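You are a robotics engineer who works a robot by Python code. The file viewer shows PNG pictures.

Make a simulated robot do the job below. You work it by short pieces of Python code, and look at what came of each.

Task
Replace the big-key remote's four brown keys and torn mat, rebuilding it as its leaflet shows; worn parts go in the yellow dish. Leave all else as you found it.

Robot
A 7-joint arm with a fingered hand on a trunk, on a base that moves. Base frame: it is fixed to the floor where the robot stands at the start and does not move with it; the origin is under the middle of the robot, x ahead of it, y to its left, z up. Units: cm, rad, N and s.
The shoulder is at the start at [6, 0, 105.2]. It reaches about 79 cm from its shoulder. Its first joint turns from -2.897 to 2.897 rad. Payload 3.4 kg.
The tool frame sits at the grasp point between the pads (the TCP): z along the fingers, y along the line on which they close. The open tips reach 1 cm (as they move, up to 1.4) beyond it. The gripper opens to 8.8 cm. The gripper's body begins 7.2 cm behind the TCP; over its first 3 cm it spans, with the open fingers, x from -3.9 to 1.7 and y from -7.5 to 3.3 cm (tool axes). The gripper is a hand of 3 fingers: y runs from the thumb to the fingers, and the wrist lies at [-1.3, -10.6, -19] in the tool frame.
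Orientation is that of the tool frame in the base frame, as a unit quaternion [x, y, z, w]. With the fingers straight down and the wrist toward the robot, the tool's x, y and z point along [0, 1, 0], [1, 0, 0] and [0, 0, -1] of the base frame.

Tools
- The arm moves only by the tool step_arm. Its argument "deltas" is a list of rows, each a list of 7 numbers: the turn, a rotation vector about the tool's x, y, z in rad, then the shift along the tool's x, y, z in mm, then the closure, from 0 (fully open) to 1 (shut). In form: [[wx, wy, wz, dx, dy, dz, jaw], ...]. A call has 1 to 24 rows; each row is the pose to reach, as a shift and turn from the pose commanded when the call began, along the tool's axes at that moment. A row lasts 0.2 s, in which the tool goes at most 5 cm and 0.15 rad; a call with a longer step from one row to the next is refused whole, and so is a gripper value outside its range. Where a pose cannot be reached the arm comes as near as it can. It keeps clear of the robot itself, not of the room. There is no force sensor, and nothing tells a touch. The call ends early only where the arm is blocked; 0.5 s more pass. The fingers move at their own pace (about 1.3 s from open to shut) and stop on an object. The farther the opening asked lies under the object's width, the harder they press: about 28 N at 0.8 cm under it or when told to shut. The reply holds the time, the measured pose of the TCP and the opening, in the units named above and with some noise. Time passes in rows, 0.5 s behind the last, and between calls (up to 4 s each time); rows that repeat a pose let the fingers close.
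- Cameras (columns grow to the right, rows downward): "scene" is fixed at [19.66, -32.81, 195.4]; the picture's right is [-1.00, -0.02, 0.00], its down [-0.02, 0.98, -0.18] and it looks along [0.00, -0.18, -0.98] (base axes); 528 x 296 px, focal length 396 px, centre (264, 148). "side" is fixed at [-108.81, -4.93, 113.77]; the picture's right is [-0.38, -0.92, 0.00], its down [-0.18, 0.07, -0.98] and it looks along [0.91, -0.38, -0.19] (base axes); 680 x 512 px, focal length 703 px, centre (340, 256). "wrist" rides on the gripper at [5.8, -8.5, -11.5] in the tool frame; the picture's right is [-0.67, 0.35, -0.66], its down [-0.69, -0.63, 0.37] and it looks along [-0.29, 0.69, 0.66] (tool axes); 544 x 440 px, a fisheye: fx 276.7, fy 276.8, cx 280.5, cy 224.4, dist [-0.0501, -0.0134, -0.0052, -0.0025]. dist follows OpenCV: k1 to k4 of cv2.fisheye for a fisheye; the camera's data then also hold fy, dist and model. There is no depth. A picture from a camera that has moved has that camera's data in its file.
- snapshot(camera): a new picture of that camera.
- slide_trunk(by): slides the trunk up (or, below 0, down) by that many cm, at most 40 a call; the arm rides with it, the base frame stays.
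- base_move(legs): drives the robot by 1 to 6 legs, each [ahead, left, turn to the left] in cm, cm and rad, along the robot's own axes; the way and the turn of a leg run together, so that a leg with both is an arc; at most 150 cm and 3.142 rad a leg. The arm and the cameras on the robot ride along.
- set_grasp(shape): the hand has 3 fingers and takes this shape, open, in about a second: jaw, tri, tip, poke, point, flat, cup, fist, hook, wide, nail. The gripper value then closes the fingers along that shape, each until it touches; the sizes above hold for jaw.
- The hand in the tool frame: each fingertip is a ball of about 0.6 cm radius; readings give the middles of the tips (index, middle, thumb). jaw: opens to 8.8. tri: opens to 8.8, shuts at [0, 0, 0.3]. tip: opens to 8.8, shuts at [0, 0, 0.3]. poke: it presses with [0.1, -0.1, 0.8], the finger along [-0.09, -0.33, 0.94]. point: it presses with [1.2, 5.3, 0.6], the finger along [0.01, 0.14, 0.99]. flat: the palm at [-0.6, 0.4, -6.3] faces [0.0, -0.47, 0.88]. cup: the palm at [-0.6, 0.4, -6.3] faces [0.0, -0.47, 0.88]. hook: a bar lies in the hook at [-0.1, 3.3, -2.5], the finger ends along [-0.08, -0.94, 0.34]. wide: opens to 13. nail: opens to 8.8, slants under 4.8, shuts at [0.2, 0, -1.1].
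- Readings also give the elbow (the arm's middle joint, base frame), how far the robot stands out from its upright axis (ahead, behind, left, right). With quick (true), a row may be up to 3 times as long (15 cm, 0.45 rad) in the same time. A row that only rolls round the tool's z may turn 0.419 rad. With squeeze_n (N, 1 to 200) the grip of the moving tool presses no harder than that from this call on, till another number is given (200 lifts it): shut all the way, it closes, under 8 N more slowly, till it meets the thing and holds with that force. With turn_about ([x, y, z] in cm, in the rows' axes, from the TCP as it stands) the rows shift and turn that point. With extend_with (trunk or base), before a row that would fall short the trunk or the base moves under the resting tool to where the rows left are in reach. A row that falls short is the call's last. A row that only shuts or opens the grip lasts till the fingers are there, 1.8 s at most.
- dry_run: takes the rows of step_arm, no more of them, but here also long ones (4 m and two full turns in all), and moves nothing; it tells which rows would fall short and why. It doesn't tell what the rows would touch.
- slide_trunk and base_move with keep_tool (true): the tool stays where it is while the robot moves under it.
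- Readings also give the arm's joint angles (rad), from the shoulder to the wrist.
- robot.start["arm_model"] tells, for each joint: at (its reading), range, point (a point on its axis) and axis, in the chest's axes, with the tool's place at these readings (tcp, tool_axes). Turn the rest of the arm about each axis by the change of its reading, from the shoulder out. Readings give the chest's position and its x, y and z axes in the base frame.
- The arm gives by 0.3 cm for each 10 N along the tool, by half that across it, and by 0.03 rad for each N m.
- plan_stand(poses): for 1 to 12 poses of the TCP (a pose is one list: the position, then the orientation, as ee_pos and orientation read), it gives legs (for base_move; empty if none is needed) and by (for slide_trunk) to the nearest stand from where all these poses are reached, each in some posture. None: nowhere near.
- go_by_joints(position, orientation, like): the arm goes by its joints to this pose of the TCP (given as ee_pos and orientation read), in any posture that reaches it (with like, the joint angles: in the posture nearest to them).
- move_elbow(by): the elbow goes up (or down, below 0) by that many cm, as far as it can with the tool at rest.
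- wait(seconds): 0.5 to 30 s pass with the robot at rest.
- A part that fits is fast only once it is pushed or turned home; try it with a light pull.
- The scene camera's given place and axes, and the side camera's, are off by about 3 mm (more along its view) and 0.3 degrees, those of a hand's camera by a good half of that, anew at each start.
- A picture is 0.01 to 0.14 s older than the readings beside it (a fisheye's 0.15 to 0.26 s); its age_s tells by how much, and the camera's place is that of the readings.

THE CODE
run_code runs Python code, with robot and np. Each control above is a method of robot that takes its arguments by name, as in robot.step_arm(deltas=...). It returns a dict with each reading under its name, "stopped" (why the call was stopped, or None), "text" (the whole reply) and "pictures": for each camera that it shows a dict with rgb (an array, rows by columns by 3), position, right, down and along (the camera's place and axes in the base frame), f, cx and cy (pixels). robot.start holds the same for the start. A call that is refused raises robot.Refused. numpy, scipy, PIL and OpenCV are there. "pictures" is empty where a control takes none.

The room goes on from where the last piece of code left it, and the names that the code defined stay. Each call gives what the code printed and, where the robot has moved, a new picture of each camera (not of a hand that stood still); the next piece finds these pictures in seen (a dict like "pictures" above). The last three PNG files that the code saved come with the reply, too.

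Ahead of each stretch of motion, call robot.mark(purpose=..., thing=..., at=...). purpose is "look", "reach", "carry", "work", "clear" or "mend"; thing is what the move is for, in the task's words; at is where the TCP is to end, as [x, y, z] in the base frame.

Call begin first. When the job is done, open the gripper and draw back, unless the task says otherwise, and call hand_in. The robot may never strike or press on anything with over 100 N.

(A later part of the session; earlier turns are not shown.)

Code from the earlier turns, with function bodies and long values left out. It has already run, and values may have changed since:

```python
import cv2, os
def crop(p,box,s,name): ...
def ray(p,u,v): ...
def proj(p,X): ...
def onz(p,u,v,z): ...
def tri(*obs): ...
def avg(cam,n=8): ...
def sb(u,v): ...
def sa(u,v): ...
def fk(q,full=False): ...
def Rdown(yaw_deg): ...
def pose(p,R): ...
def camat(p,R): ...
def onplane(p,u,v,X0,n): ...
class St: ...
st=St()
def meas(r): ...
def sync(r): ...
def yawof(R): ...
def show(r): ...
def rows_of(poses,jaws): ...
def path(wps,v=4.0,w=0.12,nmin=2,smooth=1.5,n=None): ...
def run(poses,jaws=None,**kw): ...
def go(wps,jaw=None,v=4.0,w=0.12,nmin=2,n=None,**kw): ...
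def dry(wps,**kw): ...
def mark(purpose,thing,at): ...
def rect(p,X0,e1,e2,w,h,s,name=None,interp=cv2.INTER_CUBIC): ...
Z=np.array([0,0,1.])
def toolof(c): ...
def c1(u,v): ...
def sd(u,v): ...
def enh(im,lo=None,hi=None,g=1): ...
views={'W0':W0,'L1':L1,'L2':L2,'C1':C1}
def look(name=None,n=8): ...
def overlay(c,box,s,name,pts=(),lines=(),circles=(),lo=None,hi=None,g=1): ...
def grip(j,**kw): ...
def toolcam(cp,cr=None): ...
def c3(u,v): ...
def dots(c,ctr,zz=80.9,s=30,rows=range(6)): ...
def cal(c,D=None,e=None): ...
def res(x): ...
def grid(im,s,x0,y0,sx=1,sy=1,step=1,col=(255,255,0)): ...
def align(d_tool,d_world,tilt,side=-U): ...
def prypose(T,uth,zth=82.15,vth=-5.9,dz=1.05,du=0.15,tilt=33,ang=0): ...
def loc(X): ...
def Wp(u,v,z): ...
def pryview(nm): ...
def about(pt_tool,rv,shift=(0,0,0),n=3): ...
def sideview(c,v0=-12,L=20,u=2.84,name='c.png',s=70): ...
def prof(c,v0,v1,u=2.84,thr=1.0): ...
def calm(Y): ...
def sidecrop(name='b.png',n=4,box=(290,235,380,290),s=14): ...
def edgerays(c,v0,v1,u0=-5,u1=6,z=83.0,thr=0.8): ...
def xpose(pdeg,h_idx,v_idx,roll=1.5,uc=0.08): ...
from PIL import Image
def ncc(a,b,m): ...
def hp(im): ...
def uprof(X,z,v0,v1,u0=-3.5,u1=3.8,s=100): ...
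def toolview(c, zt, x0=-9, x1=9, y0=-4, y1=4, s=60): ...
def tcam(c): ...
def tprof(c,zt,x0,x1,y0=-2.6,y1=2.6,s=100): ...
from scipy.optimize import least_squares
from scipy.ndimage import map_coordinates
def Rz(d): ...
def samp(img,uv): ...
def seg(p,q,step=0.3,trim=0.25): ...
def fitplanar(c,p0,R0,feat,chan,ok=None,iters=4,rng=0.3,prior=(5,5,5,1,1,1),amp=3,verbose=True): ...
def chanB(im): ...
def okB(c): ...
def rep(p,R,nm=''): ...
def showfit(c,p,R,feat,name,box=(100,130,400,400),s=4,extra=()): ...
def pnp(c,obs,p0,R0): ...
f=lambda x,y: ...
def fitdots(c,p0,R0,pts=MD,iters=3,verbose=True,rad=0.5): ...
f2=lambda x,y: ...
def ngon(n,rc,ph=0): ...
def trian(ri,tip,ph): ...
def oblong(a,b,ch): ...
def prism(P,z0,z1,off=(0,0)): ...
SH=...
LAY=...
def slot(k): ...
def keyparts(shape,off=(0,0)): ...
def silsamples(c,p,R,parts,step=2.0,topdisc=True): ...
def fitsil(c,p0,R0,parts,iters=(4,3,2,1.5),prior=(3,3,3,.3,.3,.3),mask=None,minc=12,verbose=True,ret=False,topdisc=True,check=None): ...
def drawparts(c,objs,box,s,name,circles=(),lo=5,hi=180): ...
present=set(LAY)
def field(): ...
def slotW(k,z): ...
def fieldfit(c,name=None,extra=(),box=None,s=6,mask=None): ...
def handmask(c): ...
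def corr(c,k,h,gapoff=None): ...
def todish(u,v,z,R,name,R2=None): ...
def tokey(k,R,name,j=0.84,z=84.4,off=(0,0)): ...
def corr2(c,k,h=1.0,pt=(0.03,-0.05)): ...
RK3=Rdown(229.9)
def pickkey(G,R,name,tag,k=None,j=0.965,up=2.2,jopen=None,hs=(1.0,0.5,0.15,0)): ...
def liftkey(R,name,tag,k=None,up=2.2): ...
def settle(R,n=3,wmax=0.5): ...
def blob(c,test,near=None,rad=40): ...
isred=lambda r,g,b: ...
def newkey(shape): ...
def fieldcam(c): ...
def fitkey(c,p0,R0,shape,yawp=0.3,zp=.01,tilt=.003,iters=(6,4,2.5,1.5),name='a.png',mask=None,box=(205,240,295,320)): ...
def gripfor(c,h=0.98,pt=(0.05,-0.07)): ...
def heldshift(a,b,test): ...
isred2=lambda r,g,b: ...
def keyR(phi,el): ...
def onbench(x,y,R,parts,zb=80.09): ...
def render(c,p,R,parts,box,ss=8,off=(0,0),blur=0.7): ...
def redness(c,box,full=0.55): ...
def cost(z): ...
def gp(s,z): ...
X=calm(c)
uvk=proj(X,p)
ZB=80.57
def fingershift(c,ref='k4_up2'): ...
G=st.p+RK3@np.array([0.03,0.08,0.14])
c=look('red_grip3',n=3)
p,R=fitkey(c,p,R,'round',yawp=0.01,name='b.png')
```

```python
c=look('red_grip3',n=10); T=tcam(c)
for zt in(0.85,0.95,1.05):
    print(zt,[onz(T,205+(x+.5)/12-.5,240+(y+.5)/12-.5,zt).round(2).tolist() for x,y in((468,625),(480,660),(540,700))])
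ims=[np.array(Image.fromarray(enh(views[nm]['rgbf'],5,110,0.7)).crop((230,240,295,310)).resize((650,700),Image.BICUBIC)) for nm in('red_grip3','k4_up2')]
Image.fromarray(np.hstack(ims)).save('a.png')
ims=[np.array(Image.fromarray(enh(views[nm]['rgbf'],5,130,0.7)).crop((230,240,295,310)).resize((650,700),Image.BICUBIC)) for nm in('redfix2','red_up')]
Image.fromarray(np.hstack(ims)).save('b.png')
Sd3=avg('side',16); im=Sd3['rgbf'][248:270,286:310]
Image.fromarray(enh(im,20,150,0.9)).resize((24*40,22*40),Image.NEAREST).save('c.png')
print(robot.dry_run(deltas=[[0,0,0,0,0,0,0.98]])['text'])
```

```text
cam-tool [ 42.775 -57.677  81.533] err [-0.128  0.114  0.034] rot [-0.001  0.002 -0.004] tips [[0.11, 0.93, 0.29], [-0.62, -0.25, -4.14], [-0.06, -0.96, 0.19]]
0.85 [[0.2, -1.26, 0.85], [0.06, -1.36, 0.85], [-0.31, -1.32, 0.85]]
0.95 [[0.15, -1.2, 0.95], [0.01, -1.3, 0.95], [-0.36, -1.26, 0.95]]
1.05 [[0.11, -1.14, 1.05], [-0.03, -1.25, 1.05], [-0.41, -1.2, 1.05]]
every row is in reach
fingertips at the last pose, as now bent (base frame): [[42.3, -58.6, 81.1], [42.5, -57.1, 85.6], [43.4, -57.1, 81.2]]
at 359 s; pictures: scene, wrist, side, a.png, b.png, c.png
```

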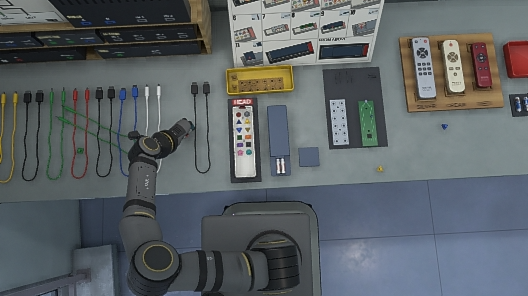

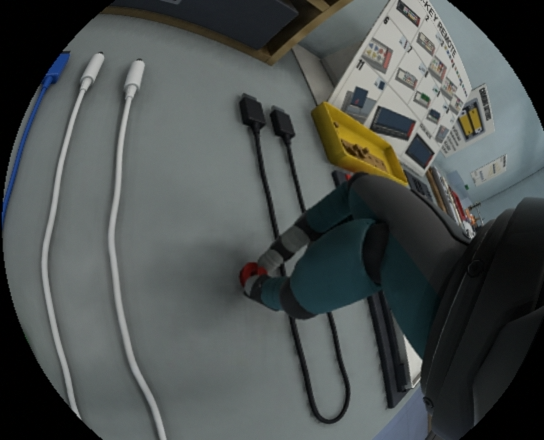

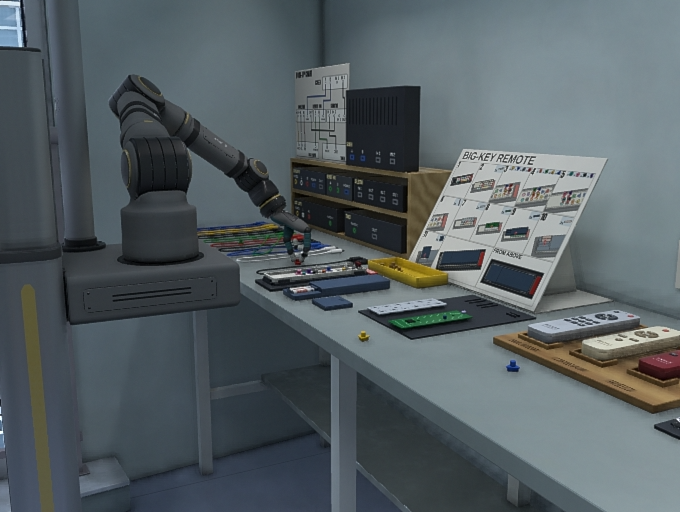

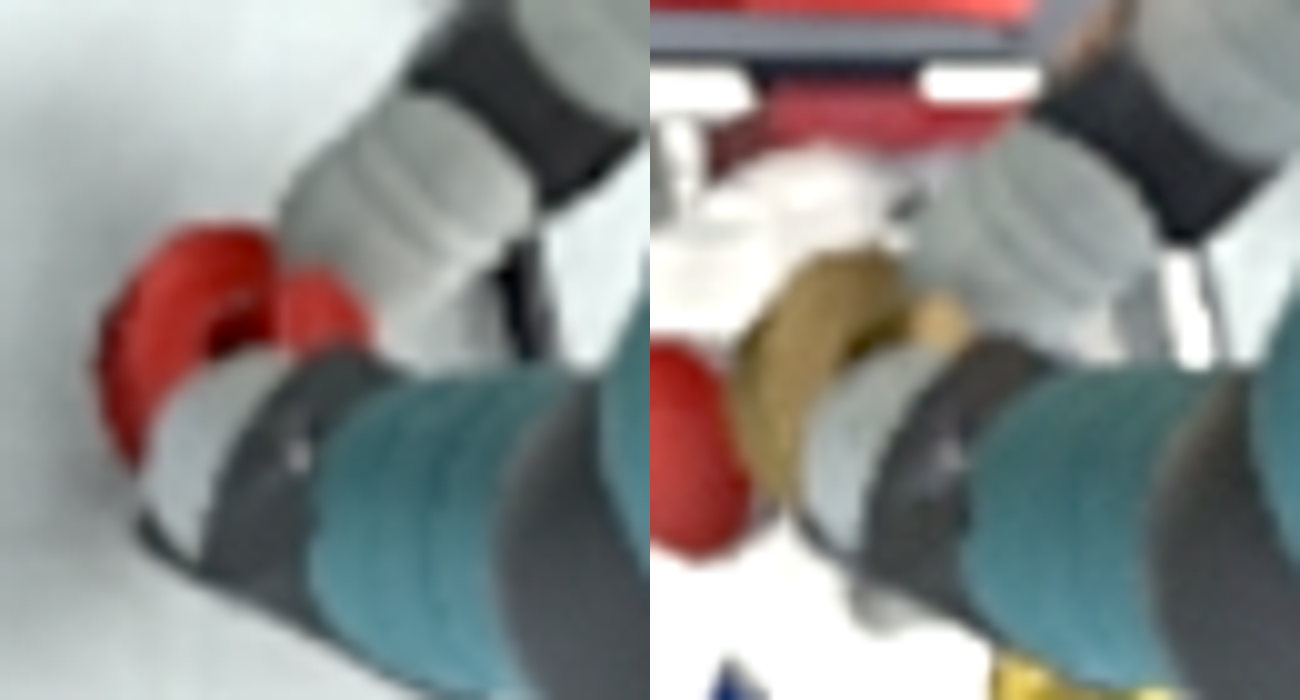

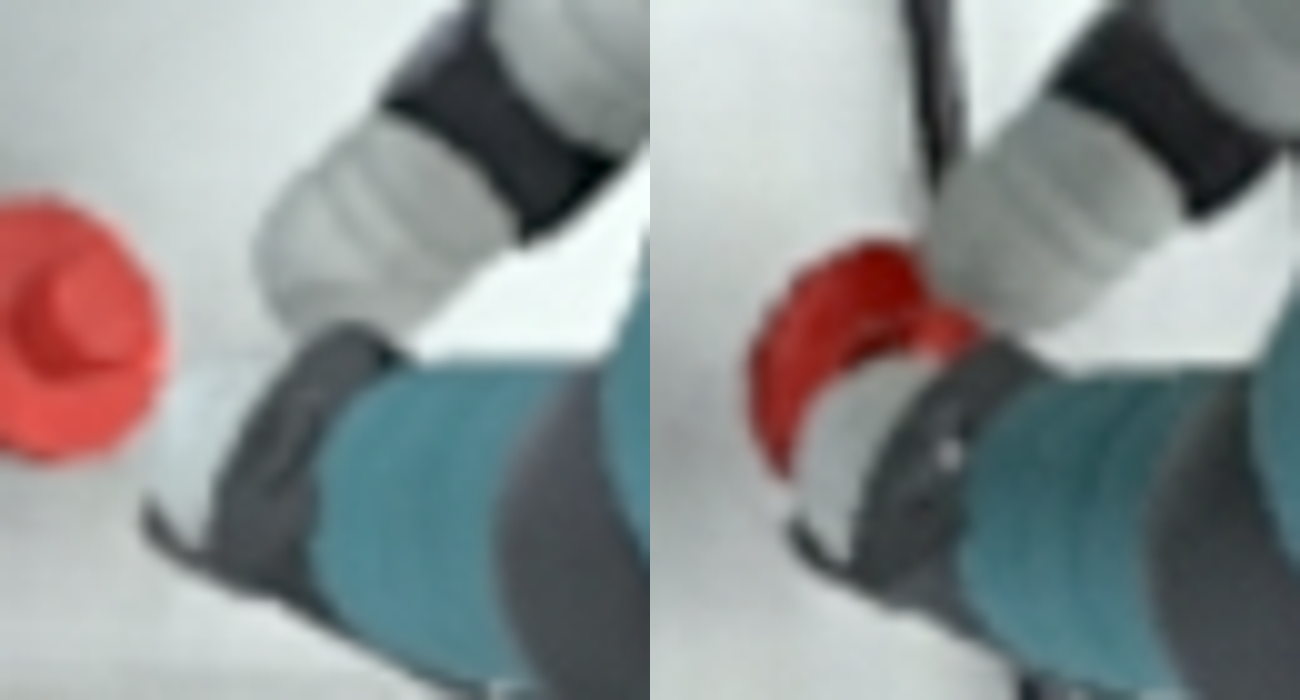

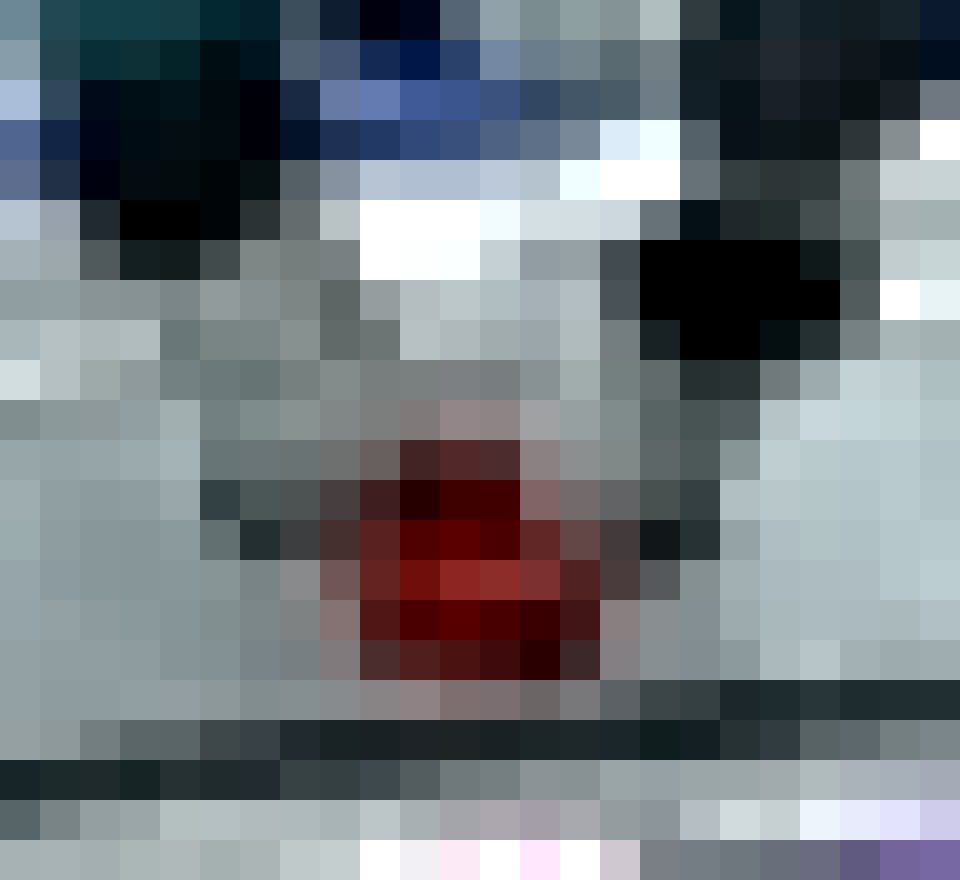

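```python
import inspect
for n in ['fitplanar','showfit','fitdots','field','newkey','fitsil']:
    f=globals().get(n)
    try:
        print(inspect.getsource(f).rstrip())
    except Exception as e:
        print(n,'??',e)
print({k:np.round(v,2).tolist() if len(v)<8 else len(v) for k,v in SH.items()}); print(LAY, present)
for k in ['k1_grip3','k2_grip2','k3_grip','k4_grip2','red_grip','red_grip2','red_grip3']:
    c=views[k]; print(k,c['cmd'][0].round(2),c['tips'].round(2).tolist(),c.get('Tf',[np.zeros(3)])[0].round(2))
```

```text
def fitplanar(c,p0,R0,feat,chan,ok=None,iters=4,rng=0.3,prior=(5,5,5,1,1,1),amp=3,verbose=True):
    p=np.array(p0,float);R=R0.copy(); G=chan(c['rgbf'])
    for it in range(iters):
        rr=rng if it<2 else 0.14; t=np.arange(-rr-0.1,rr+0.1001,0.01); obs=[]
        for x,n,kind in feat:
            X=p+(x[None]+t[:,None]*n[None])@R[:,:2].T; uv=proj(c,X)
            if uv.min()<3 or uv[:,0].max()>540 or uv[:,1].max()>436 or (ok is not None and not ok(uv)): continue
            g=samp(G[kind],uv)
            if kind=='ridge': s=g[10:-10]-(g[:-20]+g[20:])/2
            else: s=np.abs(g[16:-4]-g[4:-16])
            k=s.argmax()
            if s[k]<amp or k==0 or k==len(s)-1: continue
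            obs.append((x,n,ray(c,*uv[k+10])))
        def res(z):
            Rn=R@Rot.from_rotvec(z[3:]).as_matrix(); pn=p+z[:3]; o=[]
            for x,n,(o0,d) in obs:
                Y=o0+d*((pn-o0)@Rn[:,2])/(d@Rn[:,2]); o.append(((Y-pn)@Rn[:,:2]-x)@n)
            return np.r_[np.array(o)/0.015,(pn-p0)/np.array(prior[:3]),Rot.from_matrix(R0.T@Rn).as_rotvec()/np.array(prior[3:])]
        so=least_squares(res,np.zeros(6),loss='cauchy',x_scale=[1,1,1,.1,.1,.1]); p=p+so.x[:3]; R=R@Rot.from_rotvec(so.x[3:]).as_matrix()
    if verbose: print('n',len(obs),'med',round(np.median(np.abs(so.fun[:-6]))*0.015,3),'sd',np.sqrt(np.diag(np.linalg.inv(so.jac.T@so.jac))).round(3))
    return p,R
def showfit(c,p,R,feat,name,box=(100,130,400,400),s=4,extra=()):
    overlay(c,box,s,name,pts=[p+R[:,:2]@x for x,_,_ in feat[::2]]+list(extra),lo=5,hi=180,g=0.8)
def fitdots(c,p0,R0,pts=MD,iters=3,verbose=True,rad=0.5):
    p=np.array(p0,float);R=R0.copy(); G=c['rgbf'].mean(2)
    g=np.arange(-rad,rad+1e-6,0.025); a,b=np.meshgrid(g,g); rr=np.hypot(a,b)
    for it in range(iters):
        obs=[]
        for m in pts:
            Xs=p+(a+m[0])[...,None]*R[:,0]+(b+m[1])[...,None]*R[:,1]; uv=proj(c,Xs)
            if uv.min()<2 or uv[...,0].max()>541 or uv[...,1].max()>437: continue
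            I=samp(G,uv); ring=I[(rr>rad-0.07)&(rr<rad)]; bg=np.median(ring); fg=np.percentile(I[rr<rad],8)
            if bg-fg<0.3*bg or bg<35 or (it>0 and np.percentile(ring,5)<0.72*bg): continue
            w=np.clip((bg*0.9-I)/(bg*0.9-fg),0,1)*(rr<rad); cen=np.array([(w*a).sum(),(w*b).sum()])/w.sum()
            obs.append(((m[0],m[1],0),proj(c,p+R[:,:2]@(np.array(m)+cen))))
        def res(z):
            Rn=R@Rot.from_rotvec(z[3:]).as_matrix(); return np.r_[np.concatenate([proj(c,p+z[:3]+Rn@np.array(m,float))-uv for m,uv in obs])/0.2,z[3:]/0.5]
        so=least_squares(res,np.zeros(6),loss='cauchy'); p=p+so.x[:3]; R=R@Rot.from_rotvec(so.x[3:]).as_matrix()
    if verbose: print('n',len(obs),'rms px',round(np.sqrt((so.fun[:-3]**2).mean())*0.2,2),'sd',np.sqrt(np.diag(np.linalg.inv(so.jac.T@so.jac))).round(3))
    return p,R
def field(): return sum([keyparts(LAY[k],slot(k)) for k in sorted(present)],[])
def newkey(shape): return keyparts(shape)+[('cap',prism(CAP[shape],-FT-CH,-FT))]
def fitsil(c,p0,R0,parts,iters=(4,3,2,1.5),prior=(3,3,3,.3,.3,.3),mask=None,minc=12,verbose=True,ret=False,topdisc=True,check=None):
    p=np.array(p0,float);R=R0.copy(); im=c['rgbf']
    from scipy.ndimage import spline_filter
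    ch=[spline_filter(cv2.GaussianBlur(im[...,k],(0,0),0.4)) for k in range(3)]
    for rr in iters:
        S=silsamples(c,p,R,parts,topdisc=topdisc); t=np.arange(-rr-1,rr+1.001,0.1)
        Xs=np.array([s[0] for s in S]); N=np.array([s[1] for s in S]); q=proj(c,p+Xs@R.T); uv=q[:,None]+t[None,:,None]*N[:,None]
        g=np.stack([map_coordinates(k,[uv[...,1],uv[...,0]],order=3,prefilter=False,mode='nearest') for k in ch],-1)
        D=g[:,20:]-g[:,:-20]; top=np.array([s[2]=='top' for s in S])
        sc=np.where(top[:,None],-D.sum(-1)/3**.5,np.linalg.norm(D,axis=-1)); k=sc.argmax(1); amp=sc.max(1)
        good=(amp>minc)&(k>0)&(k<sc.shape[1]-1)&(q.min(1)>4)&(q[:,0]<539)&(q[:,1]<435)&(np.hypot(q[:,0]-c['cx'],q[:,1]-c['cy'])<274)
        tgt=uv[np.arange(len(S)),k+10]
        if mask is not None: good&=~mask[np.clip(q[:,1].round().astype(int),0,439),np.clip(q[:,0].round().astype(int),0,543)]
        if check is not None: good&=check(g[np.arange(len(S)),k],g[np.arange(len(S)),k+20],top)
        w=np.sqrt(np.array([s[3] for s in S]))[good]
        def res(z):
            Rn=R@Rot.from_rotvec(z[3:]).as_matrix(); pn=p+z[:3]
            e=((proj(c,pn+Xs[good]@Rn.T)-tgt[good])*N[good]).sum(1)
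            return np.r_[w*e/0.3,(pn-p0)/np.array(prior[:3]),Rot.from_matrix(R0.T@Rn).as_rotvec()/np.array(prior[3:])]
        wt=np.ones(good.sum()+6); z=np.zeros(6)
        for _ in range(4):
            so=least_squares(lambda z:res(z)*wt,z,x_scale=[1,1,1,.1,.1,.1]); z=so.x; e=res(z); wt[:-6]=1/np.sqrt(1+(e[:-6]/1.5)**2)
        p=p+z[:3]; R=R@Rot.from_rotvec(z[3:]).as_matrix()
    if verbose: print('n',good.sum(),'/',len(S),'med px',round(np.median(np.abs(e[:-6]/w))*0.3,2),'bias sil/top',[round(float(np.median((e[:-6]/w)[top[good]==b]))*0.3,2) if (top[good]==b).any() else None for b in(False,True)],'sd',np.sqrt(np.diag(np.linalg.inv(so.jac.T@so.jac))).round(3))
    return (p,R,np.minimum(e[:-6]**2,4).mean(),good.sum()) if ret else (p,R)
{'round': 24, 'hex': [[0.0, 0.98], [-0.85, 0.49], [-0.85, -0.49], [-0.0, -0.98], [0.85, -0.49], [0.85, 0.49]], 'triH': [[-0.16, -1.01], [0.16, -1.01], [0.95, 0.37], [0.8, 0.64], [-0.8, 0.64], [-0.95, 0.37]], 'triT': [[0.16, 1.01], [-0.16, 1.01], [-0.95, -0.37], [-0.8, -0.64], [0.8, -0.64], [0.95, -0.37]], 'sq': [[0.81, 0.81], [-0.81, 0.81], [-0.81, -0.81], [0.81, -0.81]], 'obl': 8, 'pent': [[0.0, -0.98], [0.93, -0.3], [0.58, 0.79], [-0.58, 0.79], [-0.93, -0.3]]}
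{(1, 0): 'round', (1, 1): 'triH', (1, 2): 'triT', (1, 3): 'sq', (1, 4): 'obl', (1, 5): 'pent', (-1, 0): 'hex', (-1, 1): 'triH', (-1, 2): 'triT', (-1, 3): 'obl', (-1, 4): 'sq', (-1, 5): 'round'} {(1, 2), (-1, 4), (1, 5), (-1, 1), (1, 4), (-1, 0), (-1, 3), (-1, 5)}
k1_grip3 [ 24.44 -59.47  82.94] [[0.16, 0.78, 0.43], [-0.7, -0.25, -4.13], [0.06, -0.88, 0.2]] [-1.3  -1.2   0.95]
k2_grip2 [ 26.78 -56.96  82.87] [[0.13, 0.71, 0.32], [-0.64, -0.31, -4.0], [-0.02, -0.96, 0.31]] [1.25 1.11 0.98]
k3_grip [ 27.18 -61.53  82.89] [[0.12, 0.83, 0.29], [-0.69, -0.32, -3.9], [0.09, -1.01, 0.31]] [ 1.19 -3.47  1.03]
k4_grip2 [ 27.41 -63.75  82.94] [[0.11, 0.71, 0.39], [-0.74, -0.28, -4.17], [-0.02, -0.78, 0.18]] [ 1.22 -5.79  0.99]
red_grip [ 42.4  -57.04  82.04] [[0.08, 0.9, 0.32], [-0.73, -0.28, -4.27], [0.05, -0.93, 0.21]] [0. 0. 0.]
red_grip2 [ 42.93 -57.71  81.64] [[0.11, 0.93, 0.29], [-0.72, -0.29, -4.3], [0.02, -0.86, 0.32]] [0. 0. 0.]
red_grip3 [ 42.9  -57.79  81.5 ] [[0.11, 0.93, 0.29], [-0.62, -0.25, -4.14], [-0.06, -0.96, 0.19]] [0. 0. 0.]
at 359 s; pictures: none, as the robot has not moved
```

```python
c=look('red_grip3b',n=8)
print(st.last['text'][:900])
def side_by(names,box=(225,225,315,320),s=7,name='a.png'):
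    ims=[np.array(crop(enh(views[n]['rgbf'],5,200,0.75),box,s,'tmp.png')) for n in names]
    Image.fromarray(np.hstack(ims)).save(name)
side_by(['k4_up2','red_grip3b','red_up'],s=6)
print(fingershift(c))
```

```text
cam-tool [ 42.775 -57.677  81.533] err [-0.128  0.114  0.034] rot [-0.001  0.002 -0.004] tips [[0.11, 0.93, 0.29], [-0.62, -0.25, -4.14], [-0.06, -0.96, 0.19]]
time_s: 358.9
ee_pos: [42.93, -57.71, 81.59]
orientation: [0.94, -0.341, 0.0, 0.0]
width: 0.8
shape: tip
fingertips: [[0.11, 0.93, 0.29], [-0.62, -0.25, -4.14], [-0.06, -0.96, 0.19]]
joint angles: [-1.644, 1.044, -1.005, 1.794, 0.274, 0.705, 1.457]
elbow: [40.32, -23.61, 116.83]
joints allow a turn about the tool's z of: [2.094, -1.571]
trunk travel left (down, up): [-52.5, 6.5]
robot x, y, heading: [16.59, -17.2, -1.527]
stands out: [45.2, 27.1, 37.9, 26.8]
chest position: [16.59, -17.17, 105.1]
chest axes: [[0.0403, -0.9992, 0.0007], [0.9992, 0.0403, -0.0012], [0.0012, 0.0008, 1.0]]
(array([[ 2.188, -3.807],
       [-0.071, -0.154]]), np.float64(0.2770059243468163))
at 359 s; pictures: tmp.png, a.png
```

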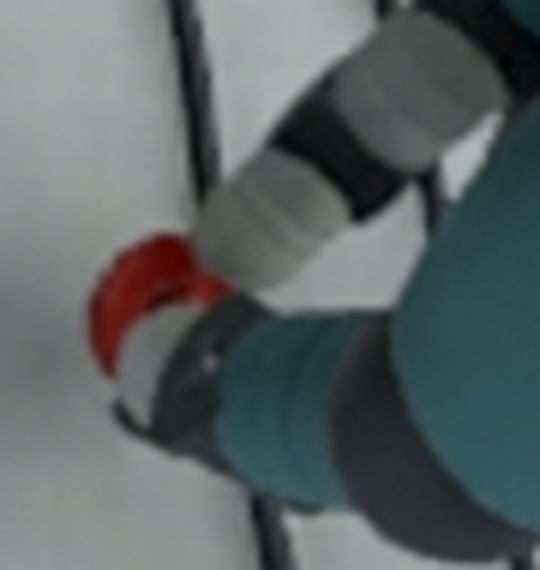

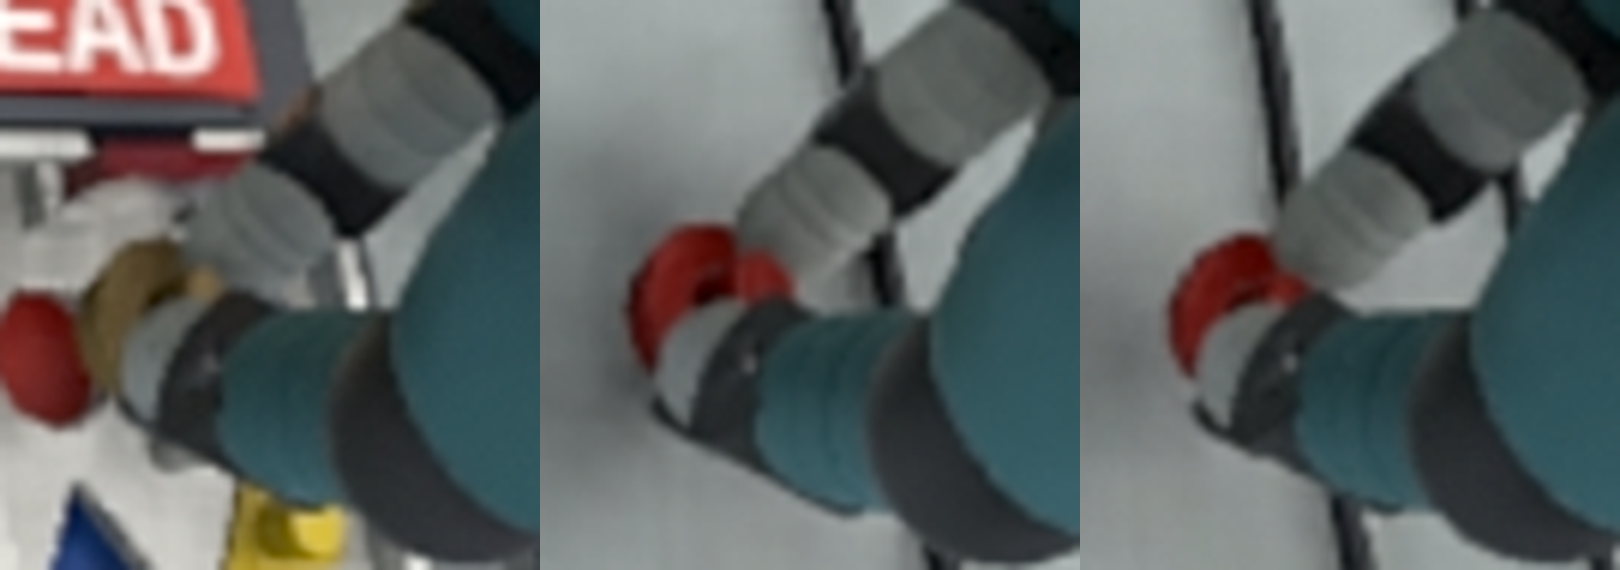

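```python
G=st.p.copy(); mark('carry','new red key',G+2.2*Z)
run([(G+h*Z,RK3) for h in(0.08,0.16,0.2)],0.98,squeeze_n=2.5)
c=look('red_grip4',n=6)
side_by(['k4_up2','red_grip3b','red_grip4'],s=6)
print(fingershift(c))
```

```text
t 359.6 p [ 42.91 -57.76  81.59] err [ 0.007  0.031 -0.109] rerr [ 0.     0.    -0.004] yaw -129.9 w 0.86 stop None q [-1.642, 1.042, -1.005, 1.792, 0.274, 0.707, 1.456] chest [16.59, -17.18, 105.09]
cam-tool [ 42.693 -57.877  81.51 ] err [-0.21  -0.086 -0.189] rot [ 0.     0.001 -0.004] tips [[0.11, 0.93, 0.29], [-0.71, -0.33, -4.32], [-0.06, -0.96, 0.19]]
(array([[ 2.744, -3.992],
       [ 0.202, -0.615]]), np.float64(0.2706268219200171))
at 360 s; pictures: scene, wrist, side, tmp.png, a.png
```

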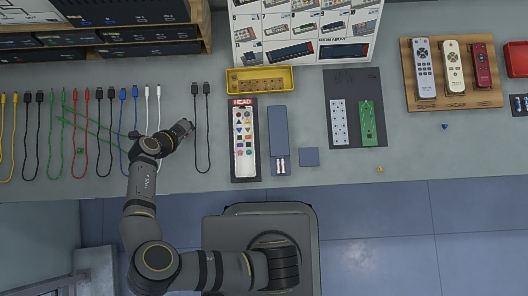

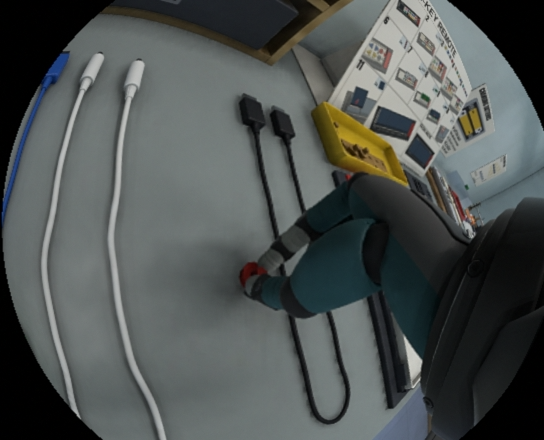

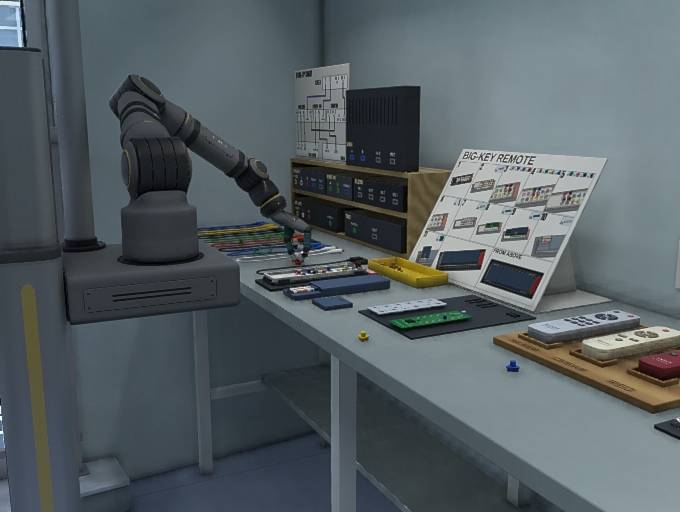

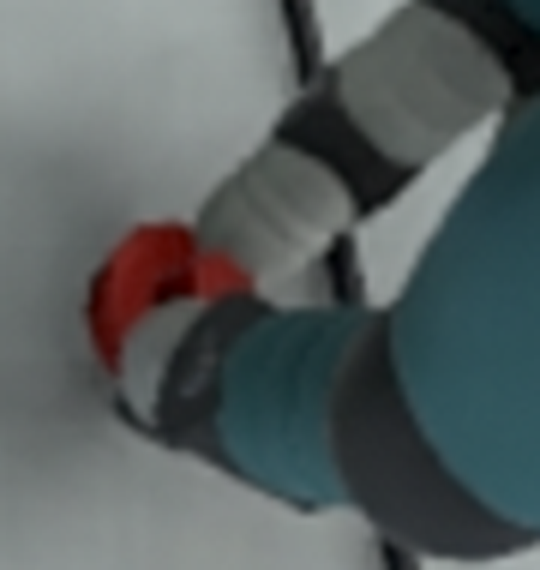

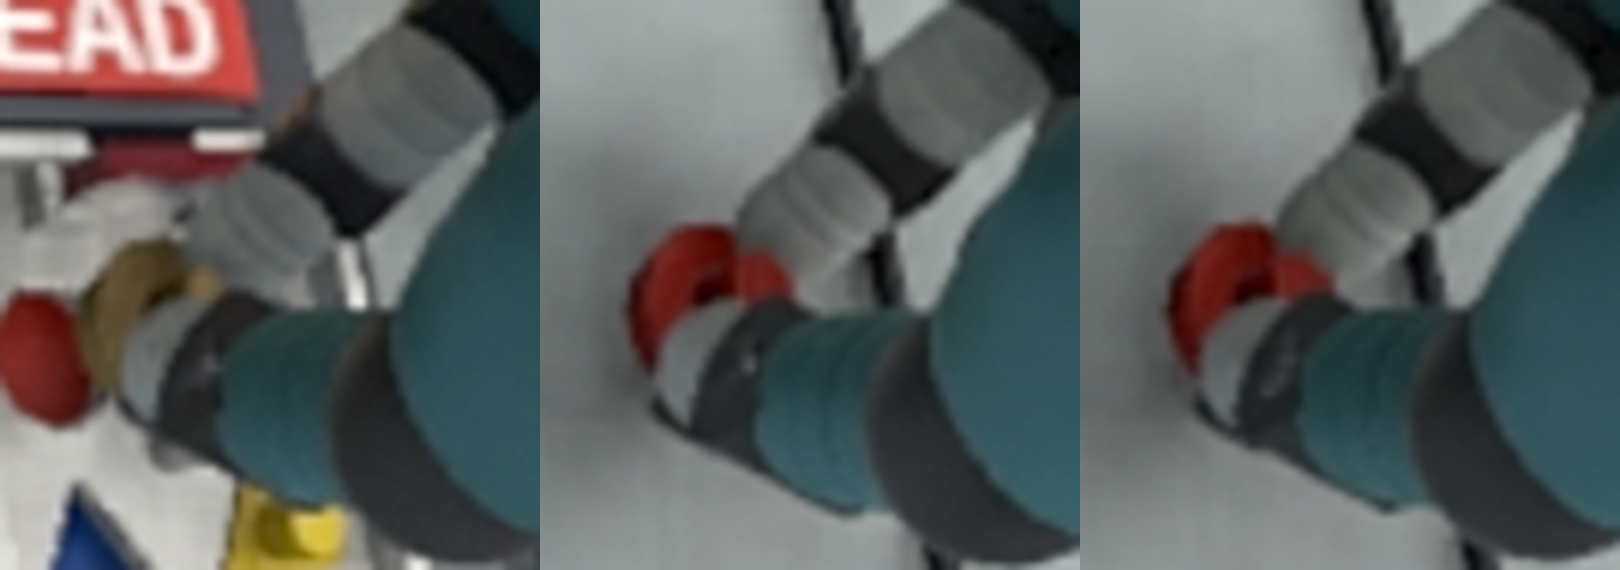

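```python
G=st.p.copy()
run([(G+h*Z,RK3) for h in(0.15,0.3,0.35,0.35)],0.98,squeeze_n=2.5)
c=look('red_grip5',n=6)
side_by(['k4_up2','red_grip4','red_grip5'],s=6)
import os
print(fingershift(c))
```

```text
t 360.5 p [ 42.93 -57.92  82.  ] err [ 0.027 -0.129 -0.049] rerr [ 0.     0.    -0.004] yaw -129.9 w 0.87 stop None q [-1.644, 1.033, -1.012, 1.796, 0.269, 0.71, 1.452] chest [16.6, -17.19, 105.1]
cam-tool [ 42.705 -57.941  81.934] err [-0.198 -0.15  -0.115] rot [-0.001  0.002 -0.005] tips [[0.11, 0.93, 0.29], [-0.71, -0.33, -4.32], [-0.06, -0.96, 0.19]]
(array([[ 2.728, -4.254],
       [ 0.145, -0.492]]), np.float64(0.29347021870561807))
at 361 s; pictures: scene, wrist, side, tmp.png, a.png
```

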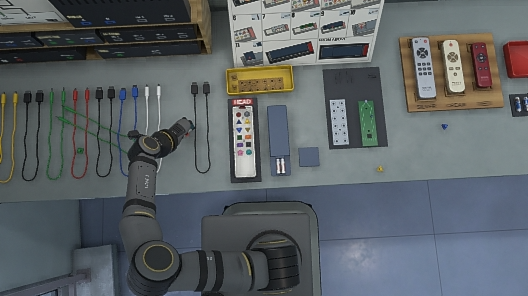

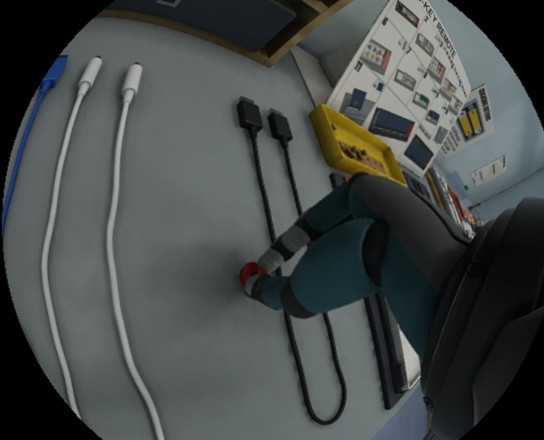

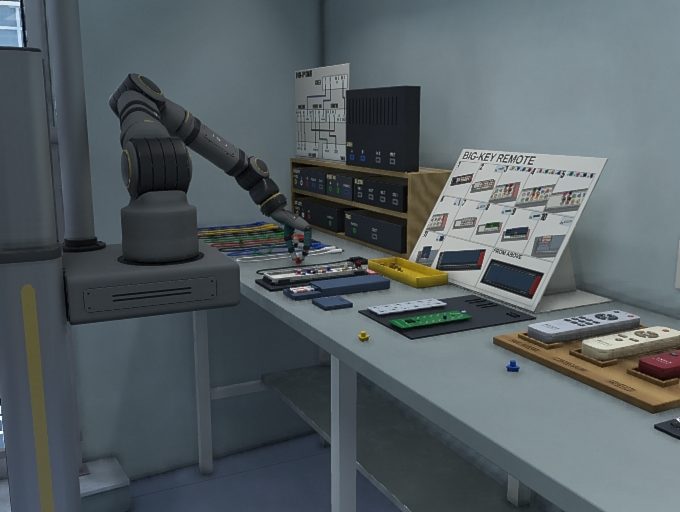

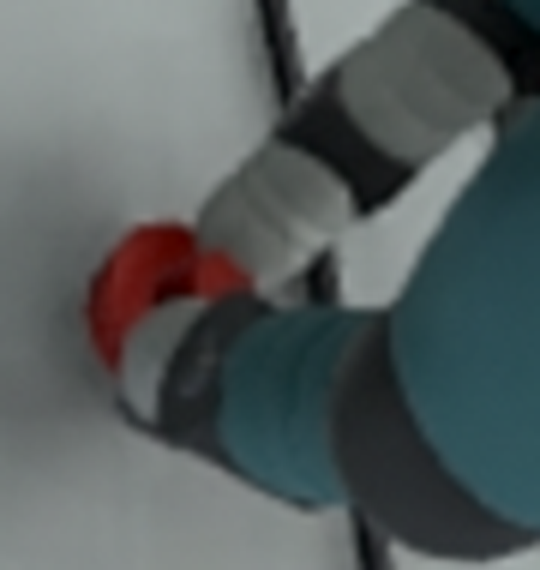

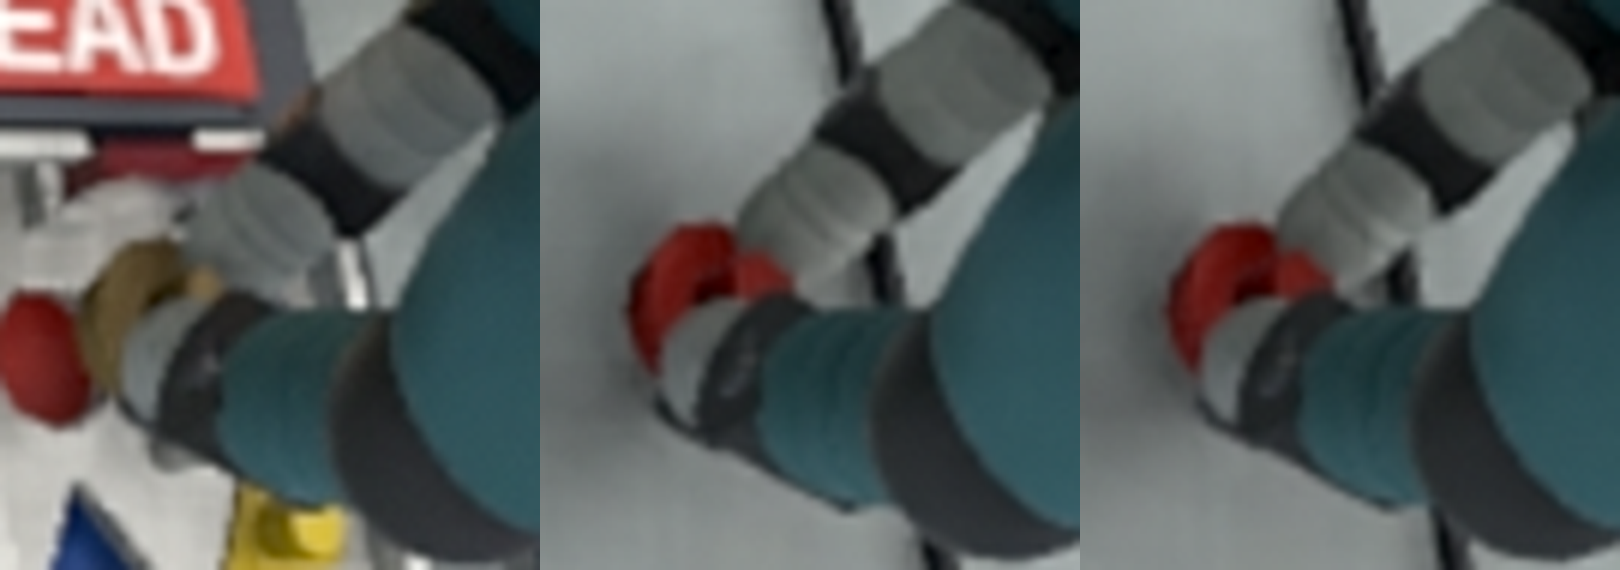

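```python
r=robot.wait(seconds=2.5); show(r)
c=look('red_grip6',n=8)
side_by(['red_grip3b','red_grip5','red_grip6'],s=6)
for a in ['red_grip3b','red_grip4','red_grip5']: print(a,heldshift(views[a],c,isred))
print(fingershift(c))
X=calm(c); tp,tR=X['tool']
p,R=fitkey(c,tp+tR@np.array([0.05,0.05,0.95]),np.eye(3),'round',yawp=0.01,zp=0.3,tilt=0.05,name='b.png')
os.remove('tmp.png')
```

```text
t 363.0 p [ 42.92 -57.9   82.01] err [ 0.017 -0.109 -0.039] rerr [ 0.     0.    -0.004] yaw -129.9 w 0.87 stop None q [-1.646, 1.033, -1.012, 1.796, 0.269, 0.71, 1.452] chest [16.6, -17.19, 105.1]
cam-tool [ 42.693 -57.93   81.956] err [-0.211 -0.139 -0.093] rot [-0.001  0.001 -0.005] tips [[0.11, 0.93, 0.29], [-0.71, -0.33, -4.32], [-0.06, -0.96, 0.19]]
[[242.0, 23.5, 15.6], [258.0, 22.3, 16.5]]
red_grip3b 1.5297210790410343
[[236.0, 23.2, 15.7], [258.0, 22.3, 16.5]]
red_grip4 1.2286108531963043
[[246.0, 22.3, 16.4], [258.0, 22.3, 16.5]]
red_grip5 0.09654232887974445
(array([[ 2.75 , -4.244],
       [ 0.172, -0.44 ]]), np.float64(0.29572252308857483))
n 9 / 46 med px 0.08 bias sil/top [-0.03, 0.08] sd [0.165 0.067 0.235 0.047 0.029 0.01 ]
key [ 42.87 -58.    81.13] yaw [ 0.  -0.7 -2. ] in tool [0.1  0.02 0.86]
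at 363 s; pictures: scene, wrist, side, a.png, b.png
```

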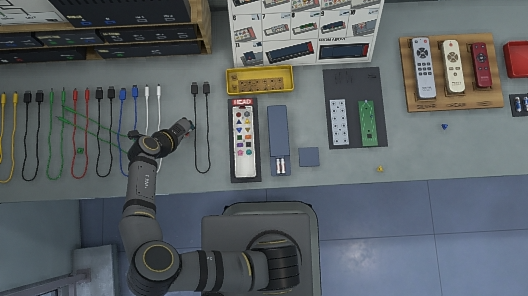

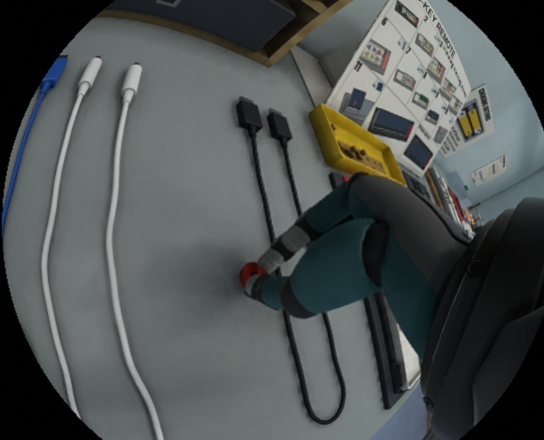

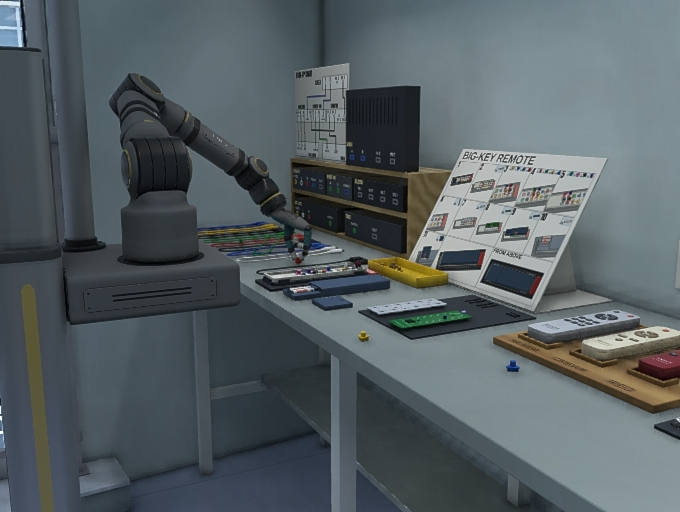

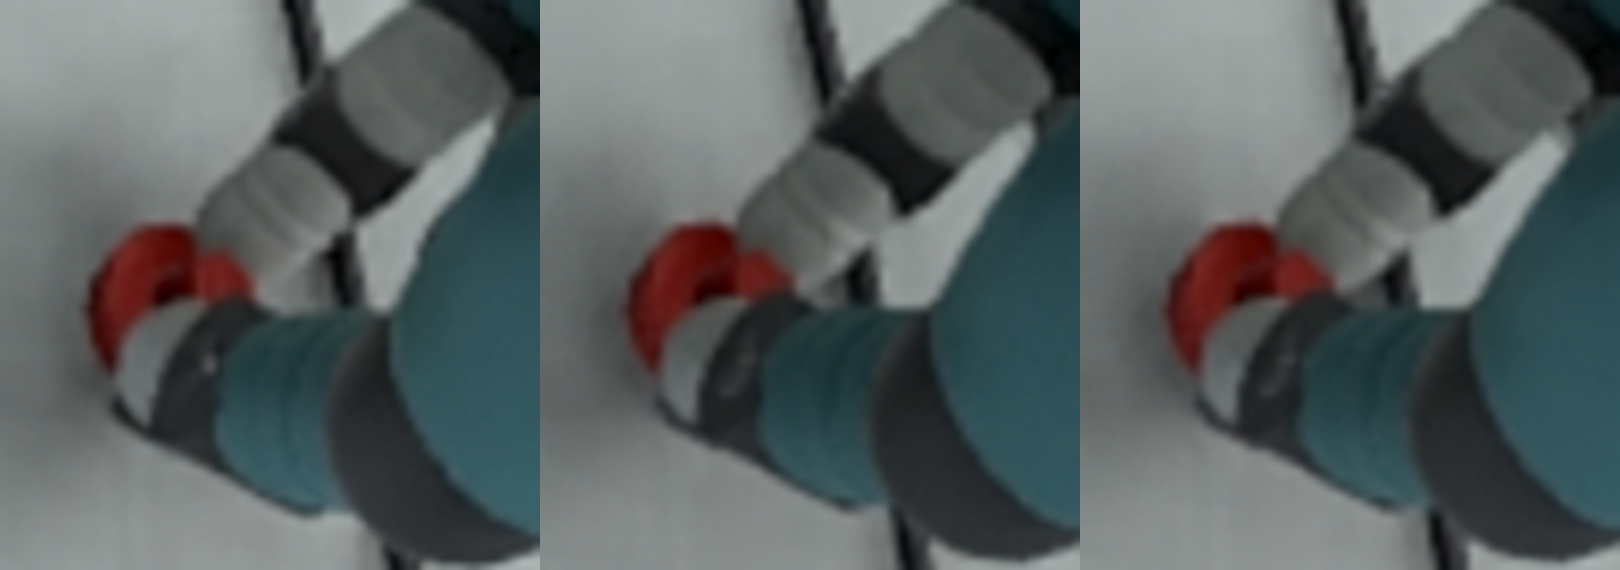

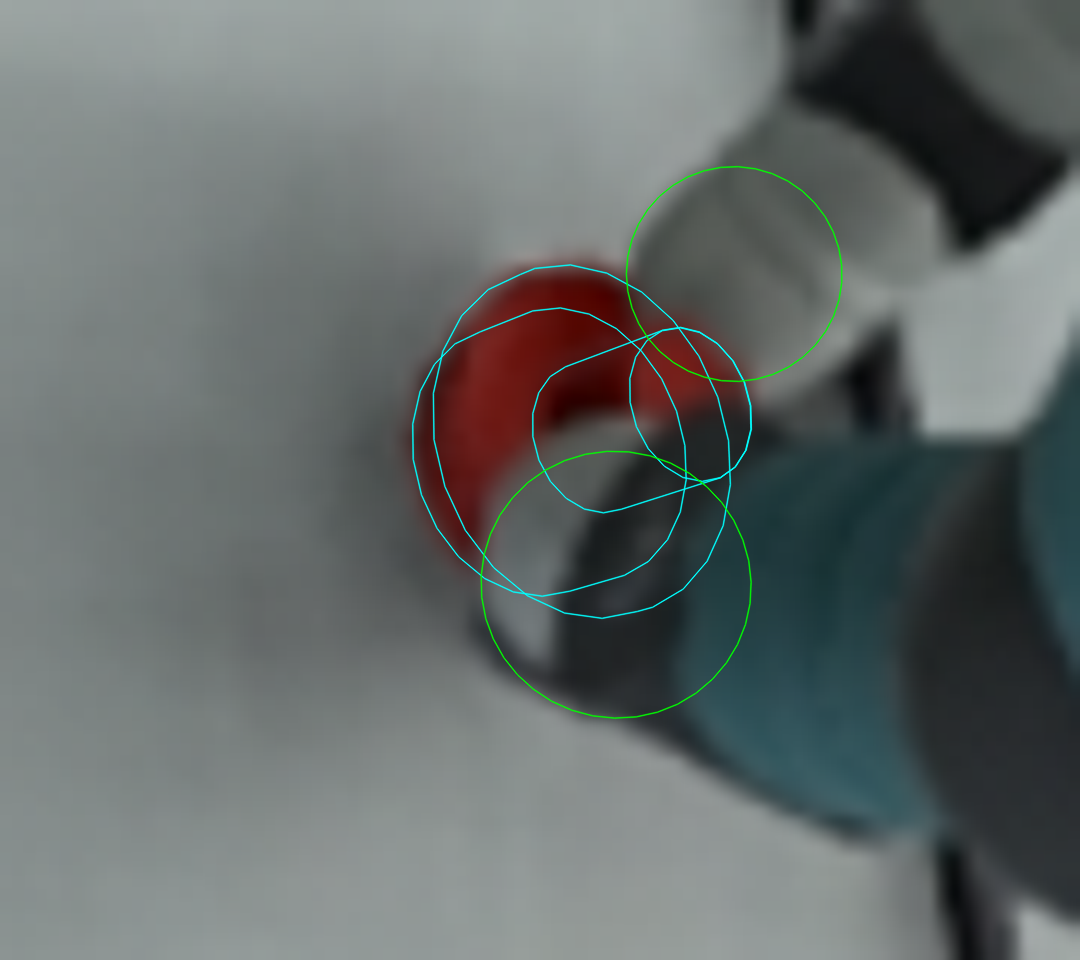

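```python
G4=views['k4_grip2']['cmd'][0].copy()
mark('carry','new red key',G4)
P=st.p.copy(); T=G4+1.25*Z
go([(P+np.array([-1.0,-0.4,1.5]),RK3),(P*0.5+T*0.5+np.array([0,0,1.5]),RK3),(T+np.array([2.0,0.7,0.4]),RK3),(T,RK3)],v=2.2)
c=look('red_over2',n=8)
print(heldshift(views['red_grip6'],c,isred))
kp,kR=views['red_grip6']['key']; X=calm(c); tp,tR=X['tool']
fieldfit(c,'a.png',extra=[(tp+tR@kp,tR@kR,newkey('round'),(0,255,255))],box=(190,220,330,350),s=8)
```

```text
t 365.6 p [ 27.33 -63.7   83.93] err [-0.076  0.047 -0.261] rerr [-0.001 -0.002 -0.004] yaw -129.9 w 0.87 stop None q [-1.344, 0.826, -1.042, 2.056, 0.19, 0.384, 1.126] chest [16.57, -17.21, 105.1]
cam-tool [ 27.164 -63.698  84.044] err [-0.242  0.049 -0.147] rot [-0.001  0.    -0.003] tips [[0.11, 0.93, 0.29], [-0.71, -0.33, -4.32], [-0.01, -0.74, 0.24]]
[[258.0, 22.3, 16.5], [460.0, 17.4, 20.6]]
6.354394286465146
n 222 / 431 med px 0.21 bias sil/top [0.09, -0.21] sd [0.014 0.005 0.017 0.002 0.002 0.001]
field-K0 [-0.22  0.12 -0.1 ] | TCP in field [ 1.37 -5.77  2.29] yaw 226.08 | tips [[0.8, -6.52, 2.0], [1.87, -5.23, 2.05]]
at 366 s; pictures: scene, wrist, side, a.png
```

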